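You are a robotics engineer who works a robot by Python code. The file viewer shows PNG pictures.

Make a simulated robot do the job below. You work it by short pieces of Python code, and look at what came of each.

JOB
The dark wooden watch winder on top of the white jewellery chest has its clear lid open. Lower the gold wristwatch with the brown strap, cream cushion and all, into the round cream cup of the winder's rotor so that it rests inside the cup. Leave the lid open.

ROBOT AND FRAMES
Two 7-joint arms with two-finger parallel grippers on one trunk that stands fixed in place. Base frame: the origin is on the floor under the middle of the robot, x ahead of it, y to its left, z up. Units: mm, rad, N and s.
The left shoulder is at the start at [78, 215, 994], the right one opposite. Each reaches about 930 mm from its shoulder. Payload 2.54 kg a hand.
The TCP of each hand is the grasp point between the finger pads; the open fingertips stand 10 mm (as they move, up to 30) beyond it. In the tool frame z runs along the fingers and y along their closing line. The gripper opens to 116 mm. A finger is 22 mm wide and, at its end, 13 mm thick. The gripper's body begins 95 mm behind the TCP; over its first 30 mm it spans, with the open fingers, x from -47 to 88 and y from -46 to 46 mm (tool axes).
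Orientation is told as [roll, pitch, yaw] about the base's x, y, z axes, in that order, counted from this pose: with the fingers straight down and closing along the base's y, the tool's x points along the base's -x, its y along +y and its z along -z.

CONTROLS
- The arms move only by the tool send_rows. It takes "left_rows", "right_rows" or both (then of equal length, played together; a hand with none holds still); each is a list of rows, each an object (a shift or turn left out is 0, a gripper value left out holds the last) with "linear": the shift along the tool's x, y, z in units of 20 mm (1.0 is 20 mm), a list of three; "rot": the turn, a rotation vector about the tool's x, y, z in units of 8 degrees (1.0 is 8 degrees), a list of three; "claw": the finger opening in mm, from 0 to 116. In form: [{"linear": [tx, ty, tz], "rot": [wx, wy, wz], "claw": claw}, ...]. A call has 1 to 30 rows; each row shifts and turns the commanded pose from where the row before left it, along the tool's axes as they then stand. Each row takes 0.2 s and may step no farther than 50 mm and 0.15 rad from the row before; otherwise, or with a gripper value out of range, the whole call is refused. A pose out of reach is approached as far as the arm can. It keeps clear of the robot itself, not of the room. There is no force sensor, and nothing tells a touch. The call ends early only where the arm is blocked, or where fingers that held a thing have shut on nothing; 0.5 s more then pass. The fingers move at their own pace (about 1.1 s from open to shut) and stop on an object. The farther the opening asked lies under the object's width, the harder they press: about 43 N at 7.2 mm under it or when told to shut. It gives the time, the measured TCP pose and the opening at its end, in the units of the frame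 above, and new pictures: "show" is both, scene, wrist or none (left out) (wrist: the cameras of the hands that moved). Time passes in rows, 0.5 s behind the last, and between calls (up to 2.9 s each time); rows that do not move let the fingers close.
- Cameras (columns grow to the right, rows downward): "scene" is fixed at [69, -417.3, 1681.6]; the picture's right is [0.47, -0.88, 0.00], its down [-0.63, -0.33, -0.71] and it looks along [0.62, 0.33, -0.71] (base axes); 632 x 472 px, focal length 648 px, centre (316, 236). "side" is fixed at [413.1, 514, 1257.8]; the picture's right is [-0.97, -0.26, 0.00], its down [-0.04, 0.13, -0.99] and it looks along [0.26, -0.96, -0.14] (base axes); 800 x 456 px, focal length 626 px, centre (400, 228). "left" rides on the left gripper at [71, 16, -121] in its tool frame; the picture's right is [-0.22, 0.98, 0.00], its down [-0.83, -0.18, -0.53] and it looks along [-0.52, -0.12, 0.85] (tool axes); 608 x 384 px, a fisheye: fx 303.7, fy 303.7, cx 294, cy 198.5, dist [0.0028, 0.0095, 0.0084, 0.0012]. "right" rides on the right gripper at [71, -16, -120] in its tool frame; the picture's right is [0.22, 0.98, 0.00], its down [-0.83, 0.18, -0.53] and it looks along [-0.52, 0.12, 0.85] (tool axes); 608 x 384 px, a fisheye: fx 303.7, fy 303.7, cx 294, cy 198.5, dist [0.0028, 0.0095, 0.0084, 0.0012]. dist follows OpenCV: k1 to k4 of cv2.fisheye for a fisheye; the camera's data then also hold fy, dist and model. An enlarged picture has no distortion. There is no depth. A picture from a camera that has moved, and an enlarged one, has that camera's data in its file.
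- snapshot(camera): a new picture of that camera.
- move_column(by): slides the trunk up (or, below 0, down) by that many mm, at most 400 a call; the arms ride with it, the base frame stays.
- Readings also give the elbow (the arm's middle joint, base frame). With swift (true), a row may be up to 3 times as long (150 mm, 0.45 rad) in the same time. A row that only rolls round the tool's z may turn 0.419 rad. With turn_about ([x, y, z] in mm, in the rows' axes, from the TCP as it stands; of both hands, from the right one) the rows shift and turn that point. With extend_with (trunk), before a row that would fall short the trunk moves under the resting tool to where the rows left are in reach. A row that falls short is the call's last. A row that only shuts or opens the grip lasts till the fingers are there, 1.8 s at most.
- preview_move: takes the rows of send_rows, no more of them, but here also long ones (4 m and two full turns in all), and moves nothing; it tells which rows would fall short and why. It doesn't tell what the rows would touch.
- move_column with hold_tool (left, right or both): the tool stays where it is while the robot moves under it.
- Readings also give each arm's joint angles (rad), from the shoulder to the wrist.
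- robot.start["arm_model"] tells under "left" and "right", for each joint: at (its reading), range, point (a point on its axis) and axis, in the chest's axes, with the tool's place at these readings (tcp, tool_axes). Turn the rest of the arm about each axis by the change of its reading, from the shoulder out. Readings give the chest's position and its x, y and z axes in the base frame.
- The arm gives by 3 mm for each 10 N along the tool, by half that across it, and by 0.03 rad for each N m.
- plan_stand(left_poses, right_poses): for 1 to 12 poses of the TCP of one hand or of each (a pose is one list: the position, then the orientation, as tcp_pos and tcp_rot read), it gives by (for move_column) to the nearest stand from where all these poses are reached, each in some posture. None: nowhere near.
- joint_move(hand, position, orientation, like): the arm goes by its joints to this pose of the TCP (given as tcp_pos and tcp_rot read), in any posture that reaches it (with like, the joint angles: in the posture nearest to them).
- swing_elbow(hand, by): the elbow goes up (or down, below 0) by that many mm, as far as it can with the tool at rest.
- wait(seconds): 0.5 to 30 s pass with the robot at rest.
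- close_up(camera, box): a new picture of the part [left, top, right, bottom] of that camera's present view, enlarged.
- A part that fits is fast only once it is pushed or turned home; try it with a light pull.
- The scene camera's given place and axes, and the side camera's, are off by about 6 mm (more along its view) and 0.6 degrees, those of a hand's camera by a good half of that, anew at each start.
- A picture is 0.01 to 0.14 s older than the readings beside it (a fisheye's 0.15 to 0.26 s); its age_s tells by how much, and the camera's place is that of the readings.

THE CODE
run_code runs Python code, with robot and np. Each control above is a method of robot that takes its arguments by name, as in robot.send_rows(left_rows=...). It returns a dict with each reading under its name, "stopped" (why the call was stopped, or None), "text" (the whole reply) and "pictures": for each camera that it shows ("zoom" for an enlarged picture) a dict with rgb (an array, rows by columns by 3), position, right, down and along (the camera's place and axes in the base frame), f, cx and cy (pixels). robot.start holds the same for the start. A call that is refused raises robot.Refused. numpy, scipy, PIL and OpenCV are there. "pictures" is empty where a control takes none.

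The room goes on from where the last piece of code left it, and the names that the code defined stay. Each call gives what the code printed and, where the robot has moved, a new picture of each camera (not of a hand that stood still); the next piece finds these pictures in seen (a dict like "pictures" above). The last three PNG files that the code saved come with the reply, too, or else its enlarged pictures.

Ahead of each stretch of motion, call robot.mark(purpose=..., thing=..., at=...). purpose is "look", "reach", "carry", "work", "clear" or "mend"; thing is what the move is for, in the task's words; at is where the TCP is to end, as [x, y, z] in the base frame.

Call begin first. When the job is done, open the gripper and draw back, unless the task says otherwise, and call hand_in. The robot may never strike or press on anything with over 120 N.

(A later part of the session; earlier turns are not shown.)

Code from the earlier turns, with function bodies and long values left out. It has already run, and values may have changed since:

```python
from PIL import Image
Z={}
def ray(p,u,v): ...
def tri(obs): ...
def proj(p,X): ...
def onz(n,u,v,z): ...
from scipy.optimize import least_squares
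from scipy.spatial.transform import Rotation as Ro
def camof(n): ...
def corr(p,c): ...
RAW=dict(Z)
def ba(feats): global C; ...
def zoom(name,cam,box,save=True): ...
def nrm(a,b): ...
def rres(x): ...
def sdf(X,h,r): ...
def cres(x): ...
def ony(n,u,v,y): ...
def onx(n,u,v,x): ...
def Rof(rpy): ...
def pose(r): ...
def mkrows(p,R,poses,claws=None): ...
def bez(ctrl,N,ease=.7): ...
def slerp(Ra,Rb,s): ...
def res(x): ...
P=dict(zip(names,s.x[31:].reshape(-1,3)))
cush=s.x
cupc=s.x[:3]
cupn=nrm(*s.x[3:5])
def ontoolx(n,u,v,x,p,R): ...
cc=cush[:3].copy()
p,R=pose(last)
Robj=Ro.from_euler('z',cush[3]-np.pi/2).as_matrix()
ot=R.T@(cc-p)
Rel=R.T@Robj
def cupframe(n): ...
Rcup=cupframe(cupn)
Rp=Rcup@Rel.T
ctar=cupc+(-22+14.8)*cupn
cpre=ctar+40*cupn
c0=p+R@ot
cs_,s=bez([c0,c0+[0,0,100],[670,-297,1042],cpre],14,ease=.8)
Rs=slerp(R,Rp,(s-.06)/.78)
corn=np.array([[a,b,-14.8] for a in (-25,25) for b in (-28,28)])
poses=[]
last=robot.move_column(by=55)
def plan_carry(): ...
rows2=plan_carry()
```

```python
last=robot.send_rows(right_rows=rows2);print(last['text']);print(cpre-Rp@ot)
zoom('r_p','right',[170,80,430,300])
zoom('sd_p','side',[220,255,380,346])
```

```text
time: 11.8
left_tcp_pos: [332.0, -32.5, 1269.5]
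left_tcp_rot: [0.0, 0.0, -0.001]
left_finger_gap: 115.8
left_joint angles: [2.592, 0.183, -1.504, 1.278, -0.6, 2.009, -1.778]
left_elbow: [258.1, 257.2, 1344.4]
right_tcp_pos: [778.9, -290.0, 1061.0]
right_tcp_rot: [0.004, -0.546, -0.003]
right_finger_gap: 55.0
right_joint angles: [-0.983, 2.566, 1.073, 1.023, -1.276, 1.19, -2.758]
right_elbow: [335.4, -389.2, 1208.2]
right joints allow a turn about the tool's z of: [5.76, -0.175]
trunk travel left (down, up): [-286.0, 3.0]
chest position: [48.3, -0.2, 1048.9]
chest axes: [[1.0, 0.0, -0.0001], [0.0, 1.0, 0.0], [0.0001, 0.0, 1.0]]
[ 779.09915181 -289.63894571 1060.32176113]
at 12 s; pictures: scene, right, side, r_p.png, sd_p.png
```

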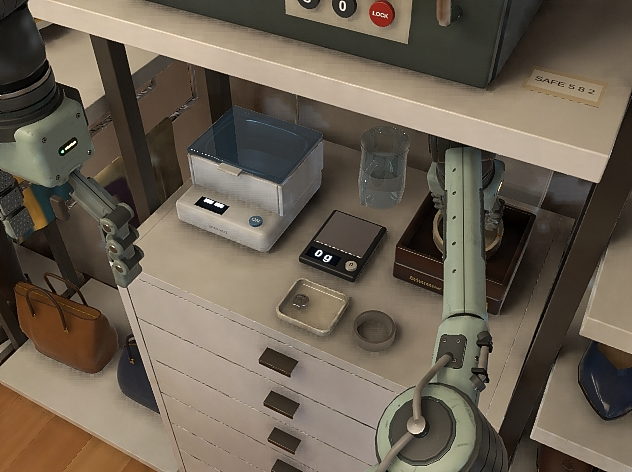

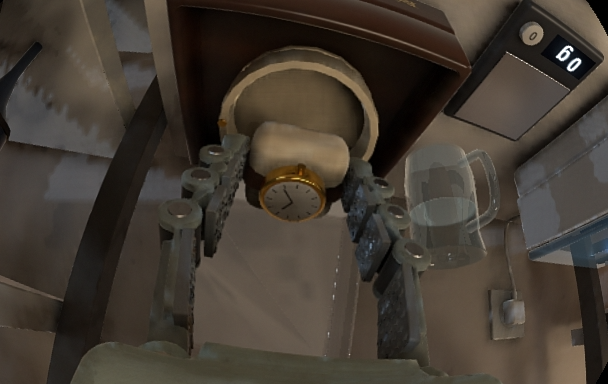

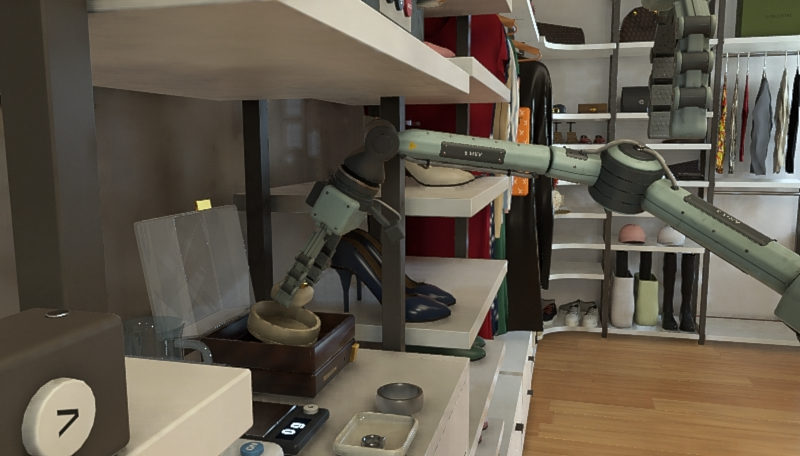

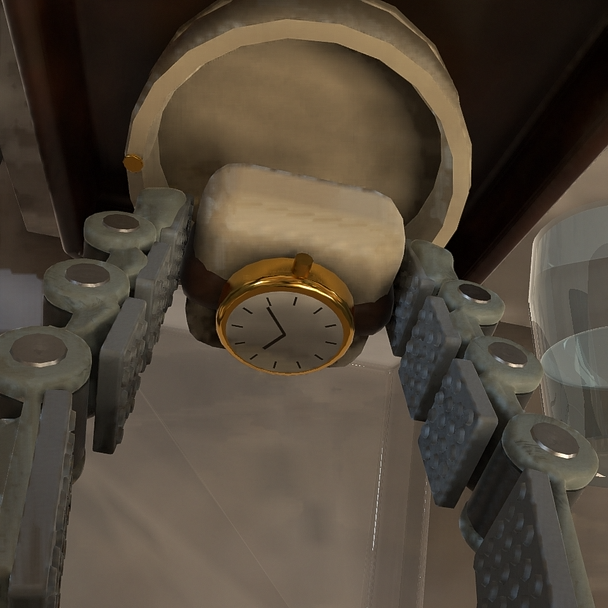

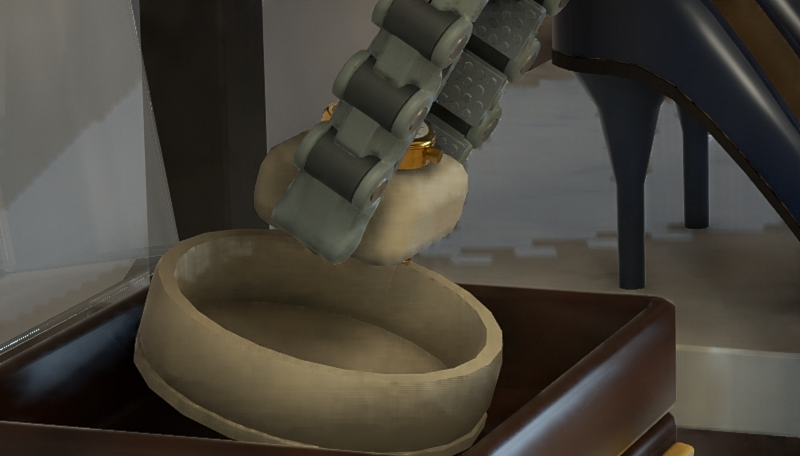

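```python
import cv2
r=robot.snapshot(camera='right');print(r['text'][:400])
zoom('r_p','right',[195,30,405,230],save=False)
zoom('sd_p','side',[220,255,380,346],save=False)
zoom('sc_p','scene',[400,165,540,270],save=False)
p,R=pose(last)
def overlay(n,extra=[]):
    im=np.clip(Z[n]['rgb'].astype(float)*1.4,0,255).astype(np.uint8)
    a=np.linspace(0,2*np.pi,48,endpoint=False)
    for rad,col in((45.8,(0,255,0)),(51,(255,0,0))):
        X=cupc+rad*(np.cos(a)[:,None]*Rcup[:,0]+np.sin(a)[:,None]*Rcup[:,1])
        for u,v in proj(Z[n],X): cv2.circle(im,(int(round(u)),int(round(v))),1,col,-1)
    for X in extra:
        u,v=proj(Z[n],X);cv2.circle(im,(int(round(u)),int(round(v))),2,(0,200,255),-1)
    Image.fromarray(im).save(n+'_o.png')
ex=[p+R@np.array([x,y,31.5]) for x in(-11,11) for y in (-41,41)]+[p+R@np.array([13.4,y,z]) for y in(-41,41) for z in (3.7,-20.3,-44.4)]+[p+R@ot+R@Rel@np.array([0,0,22.3])]
for n in('r_p','sd_p','sc_p'):overlay(n,ex)
```

```text
taken
at 12 s; pictures: r_p_o.png, sd_p_o.png, sc_p_o.png
```

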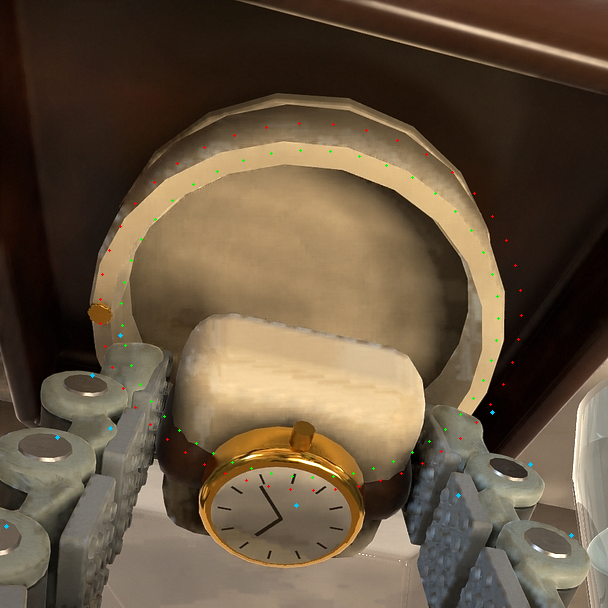

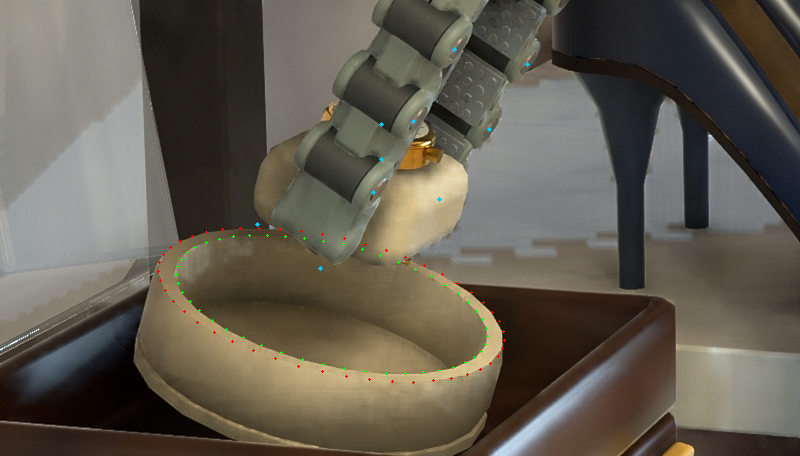

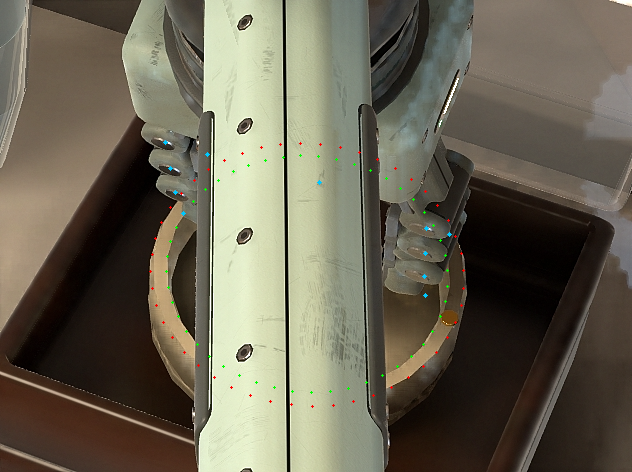

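```python
def intool(q,p,R): return (R.T@(q['position']-p)).round(2),[(R.T@q[k]).round(4) for k in('right','down','along')]
p1,R1=np.array([637.4,-359.6,1012.6]),Rof([-0.002,-0.246,-0.946])
print(intool(RAW['r_fa'],p1,R1));print(intool(RAW['r_p'],p,R));print(intool(Z['r_fa'],p1,R1));print(intool(Z['r_p'],p,R));print(intool(RAW['r_watch'],*pose(robot.start)))
print({k:v for k,v in RAW['r_p'].items() if k!='rgb'})
for sg,y in((1,48.5),(-1,-48.5)): print(proj(Z['r_fb' if sg>0 else 'r_fa'],p1+R1@np.array([13.4,y,1.3])))
for u,v in[(86,385),(45,446),(508,467),(548,540)]:print(ontoolx('r_p',u,v,13.4,p,R))
```

```text
(array([  70.83,  -13.92, -120.86]), [array([ 2.13e-01,  9.77e-01, -8.00e-04]), array([-0.8263,  0.1797, -0.5338]), array([-0.5215,  0.1145,  0.8455])])
(array([  69.12,  -16.28, -121.16]), [array([ 2.137e-01,  9.769e-01, -1.000e-04]), array([-0.8258,  0.1806, -0.5344]), array([-0.5221,  0.1143,  0.8453])])
(array([  71.98,  -16.12, -120.69]), [array([0.2141, 0.9767, 0.0014]), array([-0.8276,  0.1821, -0.5309]), array([-0.5189,  0.1126,  0.8473])])
(array([  70.26,  -18.48, -120.99]), [array([0.2148, 0.9766, 0.0022]), array([-0.8271,  0.1831, -0.5315]), array([-0.5195,  0.1124,  0.8471])])
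(array([  70.29,  -13.92, -120.24]), [array([0.2159, 0.9765, 0.0012]), array([-0.8251,  0.1831, -0.5345]), array([-0.5221,  0.1144,  0.8451])])
{'position': array([ 656.9, -306.4, 1128.6]), 'right': array([-0.1818,  0.9774, -0.1076]), 'down': array([0.4284, 0.1772, 0.8861]), 'along': array([ 0.8852,  0.115 , -0.4509]), 'f': 753.9, 'cx': 284.8, 'cy': 507.9, 'age_s': 0.205}
[264.96452176 170.11271704]
[400.07057172 197.91878781]
[ 13.4 -41.   -0.8]
[ 13.4 -41.8 -23.6]
[13.4 35.7  0.3]
[ 13.4  36.2 -23.2]
at 12 s; pictures: none, as the robot has not moved
```

```python
camt=intool(Z['r_fa'],p1,R1)
def handfix(n,p,R):
    q=dict(RAW[n]);q['position']=p+R@camt[0];q['right'],q['down'],q['along']=[R@a for a in camt[1]];Z[n]=q
handfix('r_p',p,R);overlay('r_p',ex)
o_pts=[(96,275),(118,225),(160,180),(225,150),(285,141),(340,145),(400,168),(445,198),(480,240),(503,295),(505,345),(495,390)]
i_pts=[(131,262),(150,226),(190,192),(240,171),(285,165),(335,168),(385,188),(425,214),(460,255),(481,300),(482,345),(472,390)]
def f(x):
    c=cupc+Rcup@x[:3];r=[]
    for pts_,rad in((o_pts,50.7),(i_pts,45.5)):
        for u,v in pts_:
            o,d=ray(Z['r_p'],u,v);X=o+d*((c-o)@cupn)/(d@cupn);r.append(np.linalg.norm(X-c)-rad)
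    return r+[x[2]/3]
s=least_squares(f,[0,0,0]);print('cup offset in cup axes',s.x.round(2),np.std(s.fun))
print('object over cup',((p+R@ot-cupc)@Rcup).round(1))
```

```text
cup offset in cup axes [1.36 0.25 0.69] 0.4112405350682088
object over cup [ 0.1 -0.4 33.5]
at 12 s; pictures: r_p_o.png
```

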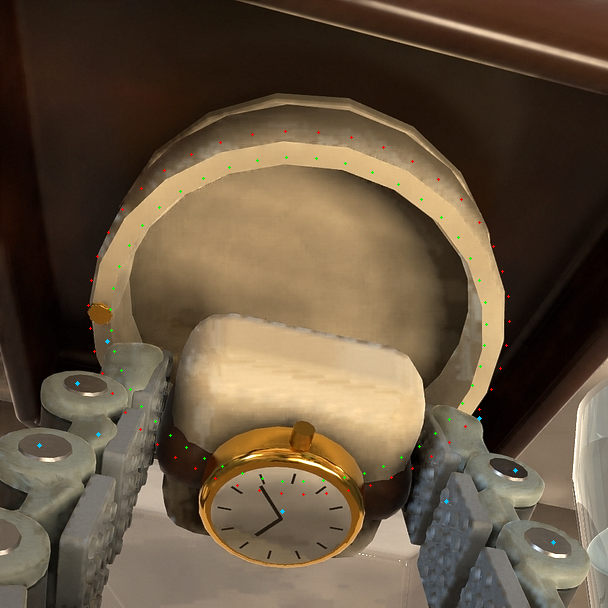

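```python
cfin=ctar+Rcup@np.array([0.9,0.25,0.3]);pf=cfin-Rp@ot
ss=[.14,.38,.63,.82,.94,1]
poses=[(p+(pf-p)*a,Q) for a,Q in zip(ss,slerp(R,Rp,np.array(ss)*2))]
rows=mkrows(p,R,poses)
pv=robot.preview_move(right_rows=rows)['text'];print(pv)
if 'every row' in pv:
    last=robot.send_rows(right_rows=rows);print(last['text']);print(pf)
    zoom('r_q','right',[170,70,430,290])
    zoom('sd_q','side',[220,265,380,356])
    zoom('sc_q','scene',[400,165,540,270])
```

```text
every row is in reach
time: 13.4
left_tcp_pos: [332.2, -32.7, 1269.5]
left_tcp_rot: [0.0, 0.0, -0.001]
left_finger_gap: 115.8
left_joint angles: [2.592, 0.183, -1.504, 1.276, -0.6, 2.011, -1.778]
left_elbow: [259.0, 261.1, 1345.8]
right_tcp_pos: [792.8, -289.5, 1024.3]
right_tcp_rot: [0.004, -0.541, 0.003]
right_finger_gap: 55.0
right_joint angles: [-1.068, 2.559, 1.121, 1.018, -1.333, 1.15, -2.754]
right_elbow: [345.6, -393.5, 1187.9]
right joints allow a turn about the tool's z of: [5.76, -0.175]
trunk travel left (down, up): [-286.0, 3.0]
chest position: [48.6, 0.1, 1049.0]
chest axes: [[1.0, 0.0, -0.0003], [0.0, 1.0, 0.0001], [0.0003, -0.0001, 1.0]]
[ 791.5528756  -289.30906975 1022.61554883]
at 13 s; pictures: scene, right, side, r_q.png, sd_q.png, sc_q.png
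```

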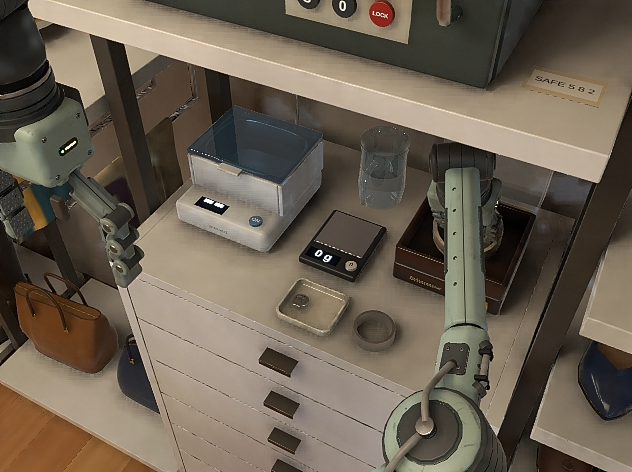

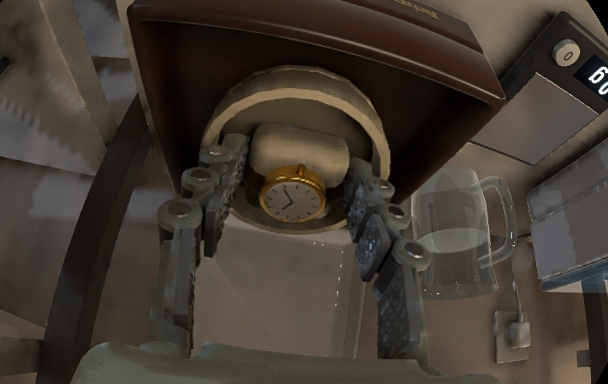

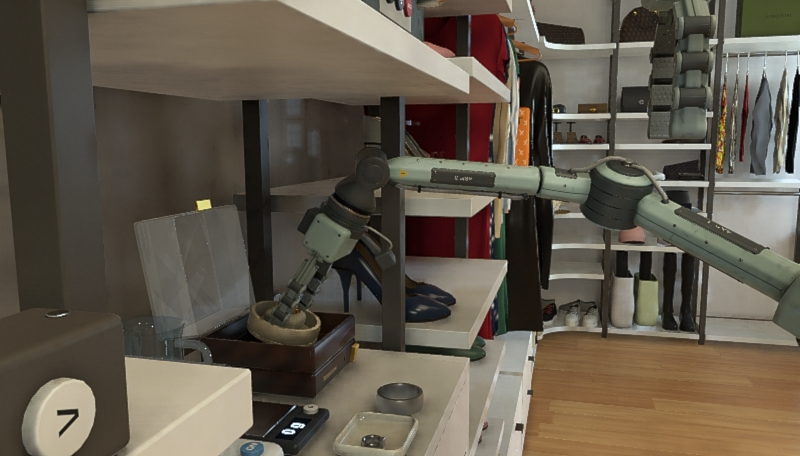

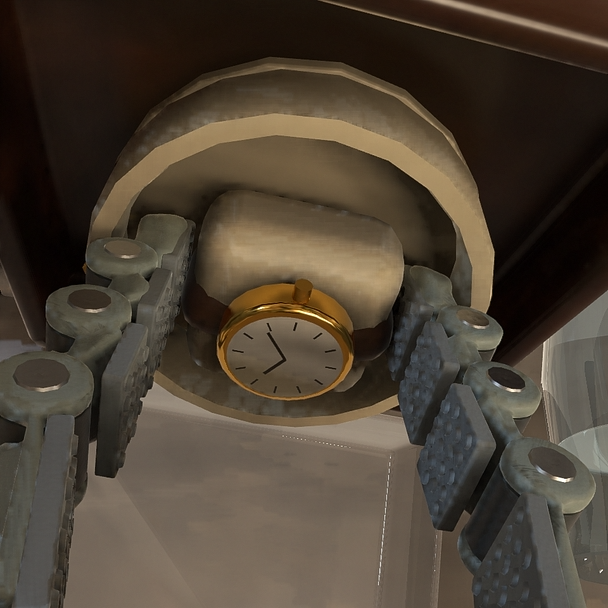

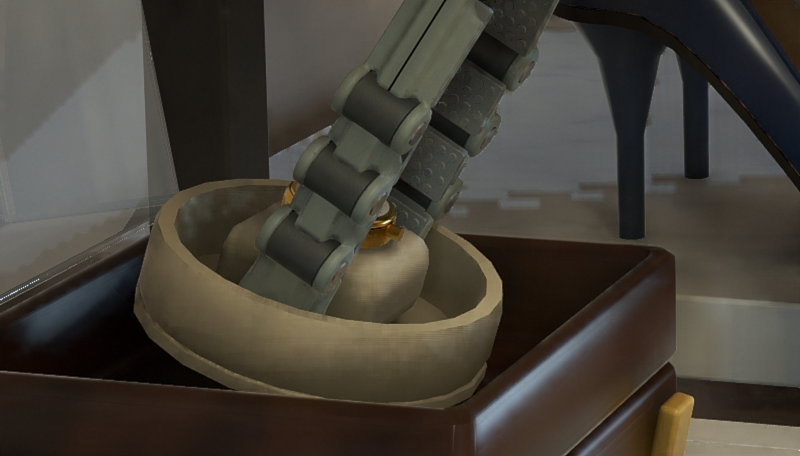

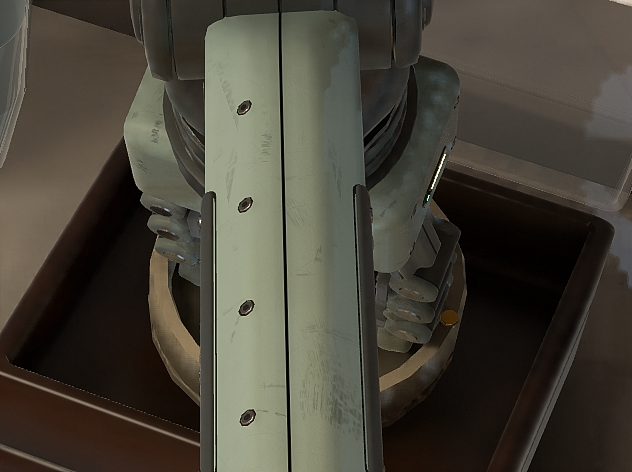

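```python
p,R=pose(last)
pend=np.array([610.,-290,1075])
robot.mark(purpose='clear',thing='gold wristwatch in the winder cup',at=[float(v) for v in pend])
last=robot.send_rows(right_rows=[{'claw':61}])
print(last['right_tcp_pos'],last['right_tcp_rot'],last['right_finger_gap'],last['stopped'])
zoom('r_q','right',[170,70,430,290])
zoom('sd_q','side',[220,265,380,356])
```

```text
[792.8, -289.4, 1024.6] [0.004, -0.543, 0.003] 60.3 None
at 14 s; pictures: scene, right, side, r_q.png, sd_q.png
```

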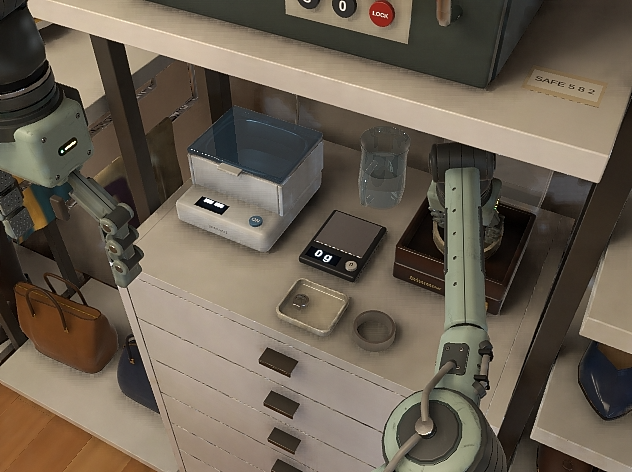

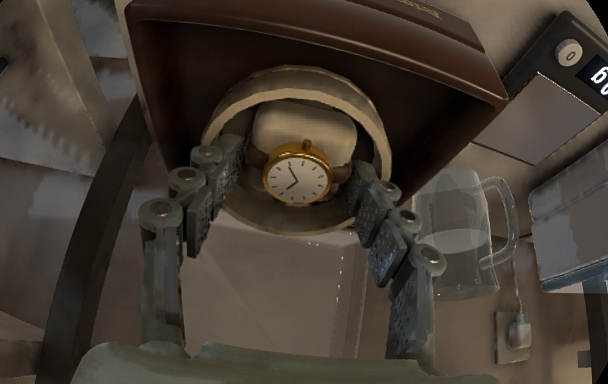

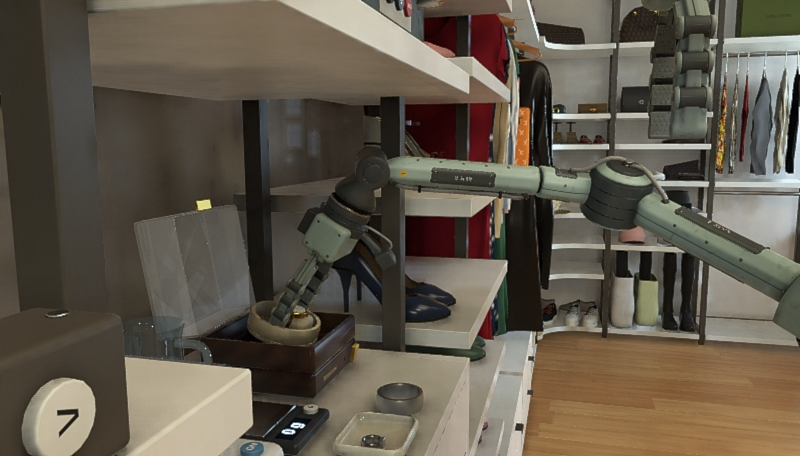

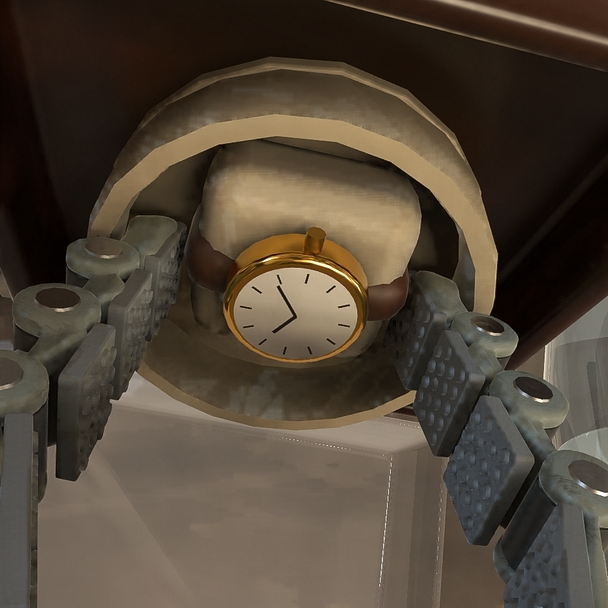

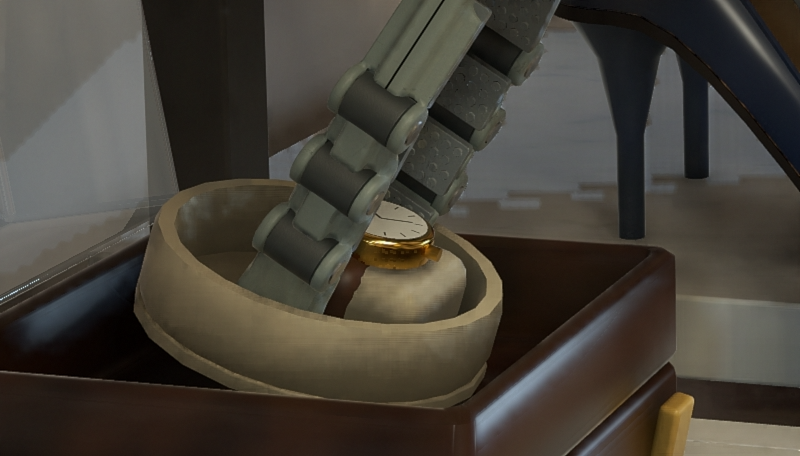

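```python
p,R=pose(last)
pend=np.array([620.,-290,1070])
a=p+24*cupn
pts,s=bez([a,a+26*cupn,[750,-290,1072],pend],8,ease=.5)
pts=[p+4*cupn,p+13*cupn,a]+list(pts)
for q in pts:print(q.round(0),(q-235*R[:,2]).round(0))
rows=mkrows(p,R,[(q,R) for q in pts],[None]*4+[116]*7)
pv=robot.preview_move(right_rows=rows)['text'];print(pv)
if 'every row' in pv:
    robot.mark(purpose='clear',thing='gold wristwatch in the winder cup',at=[float(v) for v in pend])
    last=robot.send_rows(right_rows=rows);print(last['text'])
    zoom('sd_e','side',[120,190,400,400])
    zoom('sc_e','scene',[380,140,570,320])
    zoom('l_e','left',[170,260,290,360])
```

```text
[ 792. -289. 1028.] [ 670. -291. 1230.]
[ 789. -289. 1037.] [ 668. -291. 1238.]
[ 786. -289. 1048.] [ 664. -291. 1249.]
[ 778. -290. 1060.] [ 657. -291. 1261.]
[ 759. -290. 1067.] [ 637. -291. 1269.]
[ 734. -290. 1070.] [ 613. -291. 1271.]
[ 707. -290. 1071.] [ 586. -291. 1272.]
[ 680. -290. 1071.] [ 559. -291. 1272.]
[ 655. -290. 1071.] [ 534. -291. 1272.]
[ 635. -290. 1070.] [ 513. -291. 1271.]
[ 620. -290. 1070.] [ 499. -291. 1271.]
every row is in reach
time: 16.8
left_tcp_pos: [331.9, -32.5, 1269.5]
left_tcp_rot: [0.0, 0.0, -0.001]
left_finger_gap: 115.8
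left_joint angles: [2.59, 0.183, -1.504, 1.276, -0.6, 2.009, -1.778]
left_elbow: [260.3, 259.1, 1347.4]
right_tcp_pos: [619.9, -291.4, 1069.7]
right_tcp_rot: [0.004, -0.546, 0.002]
right_finger_gap: 115.5
right_joint angles: [-0.747, 2.178, 1.117, 1.724, -1.442, 1.325, -2.436]
right_elbow: [230.8, -491.1, 1201.6]
right joints allow a turn about the tool's z of: [5.411, -0.524]
trunk travel left (down, up): [-286.0, 3.0]
chest position: [48.5, 0.3, 1049.2]
chest axes: [[1.0, 0.0, -0.0001], [0.0, 1.0, -0.0001], [0.0001, 0.0001, 1.0]]
at 17 s; pictures: scene, right, side, sd_e.png, sc_e.png, l_e.png
```

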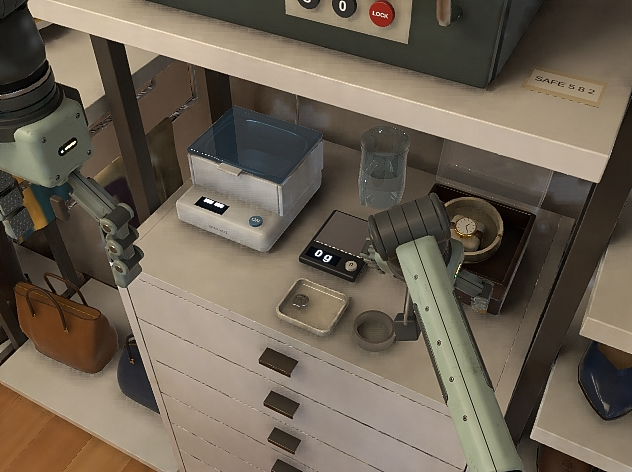

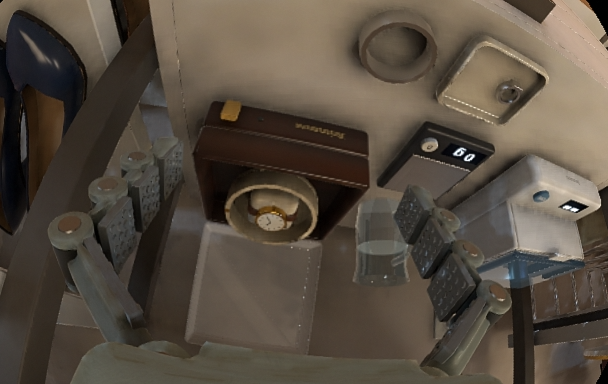

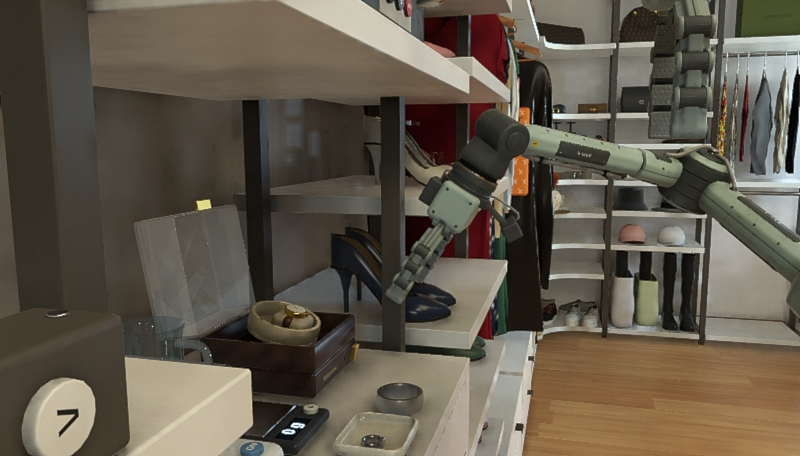

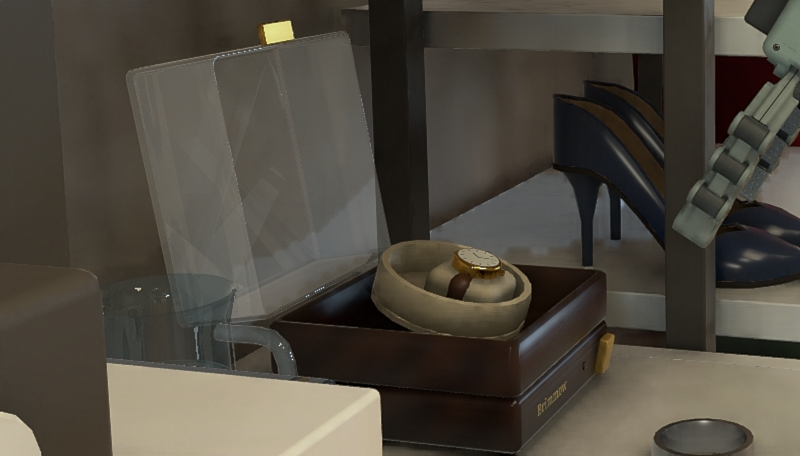

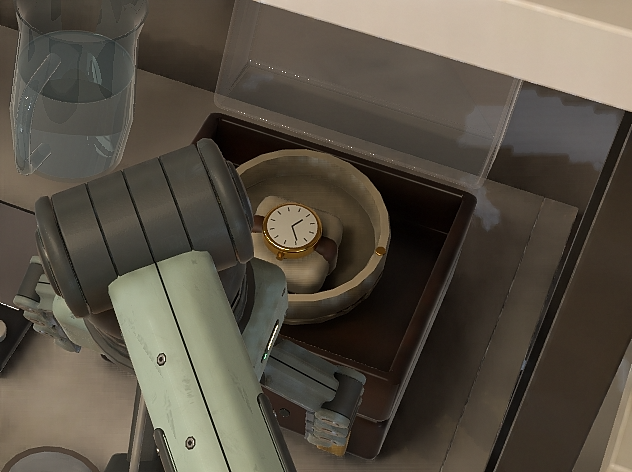

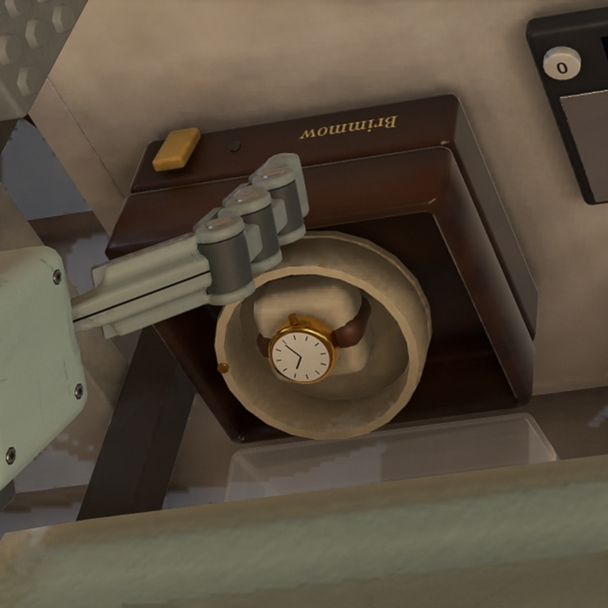

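```python
d,e=tri([('sc_e',292,226),('sd_e',478,257),('l_e',300,357)]);print(d,e)
print('dial over cup floor',((d-(cupc-22*cupn))@Rcup).round(1),'dial over chest top before',(P['dial2'][2]-P['corner'][2]).round(1))
print('rim dot now',tri([('sc_e',380,250),('l_e',223,368)]),'before',P['dot'].round(1))
```

```text
[ 786.9 -289.6 1017.9] [0.3, 0.1, 0.3]
dial over cup floor [-11.   -0.1  37. ] dial over chest top before 37.3
rim dot now (array([ 802.9, -337.8, 1007. ]), [0.1, 0.1]) before [ 802.3 -338.1 1007.1]
at 17 s; pictures: none, as the robot has not moved
```

Request:
hand_in()

```text
Handed in.
```

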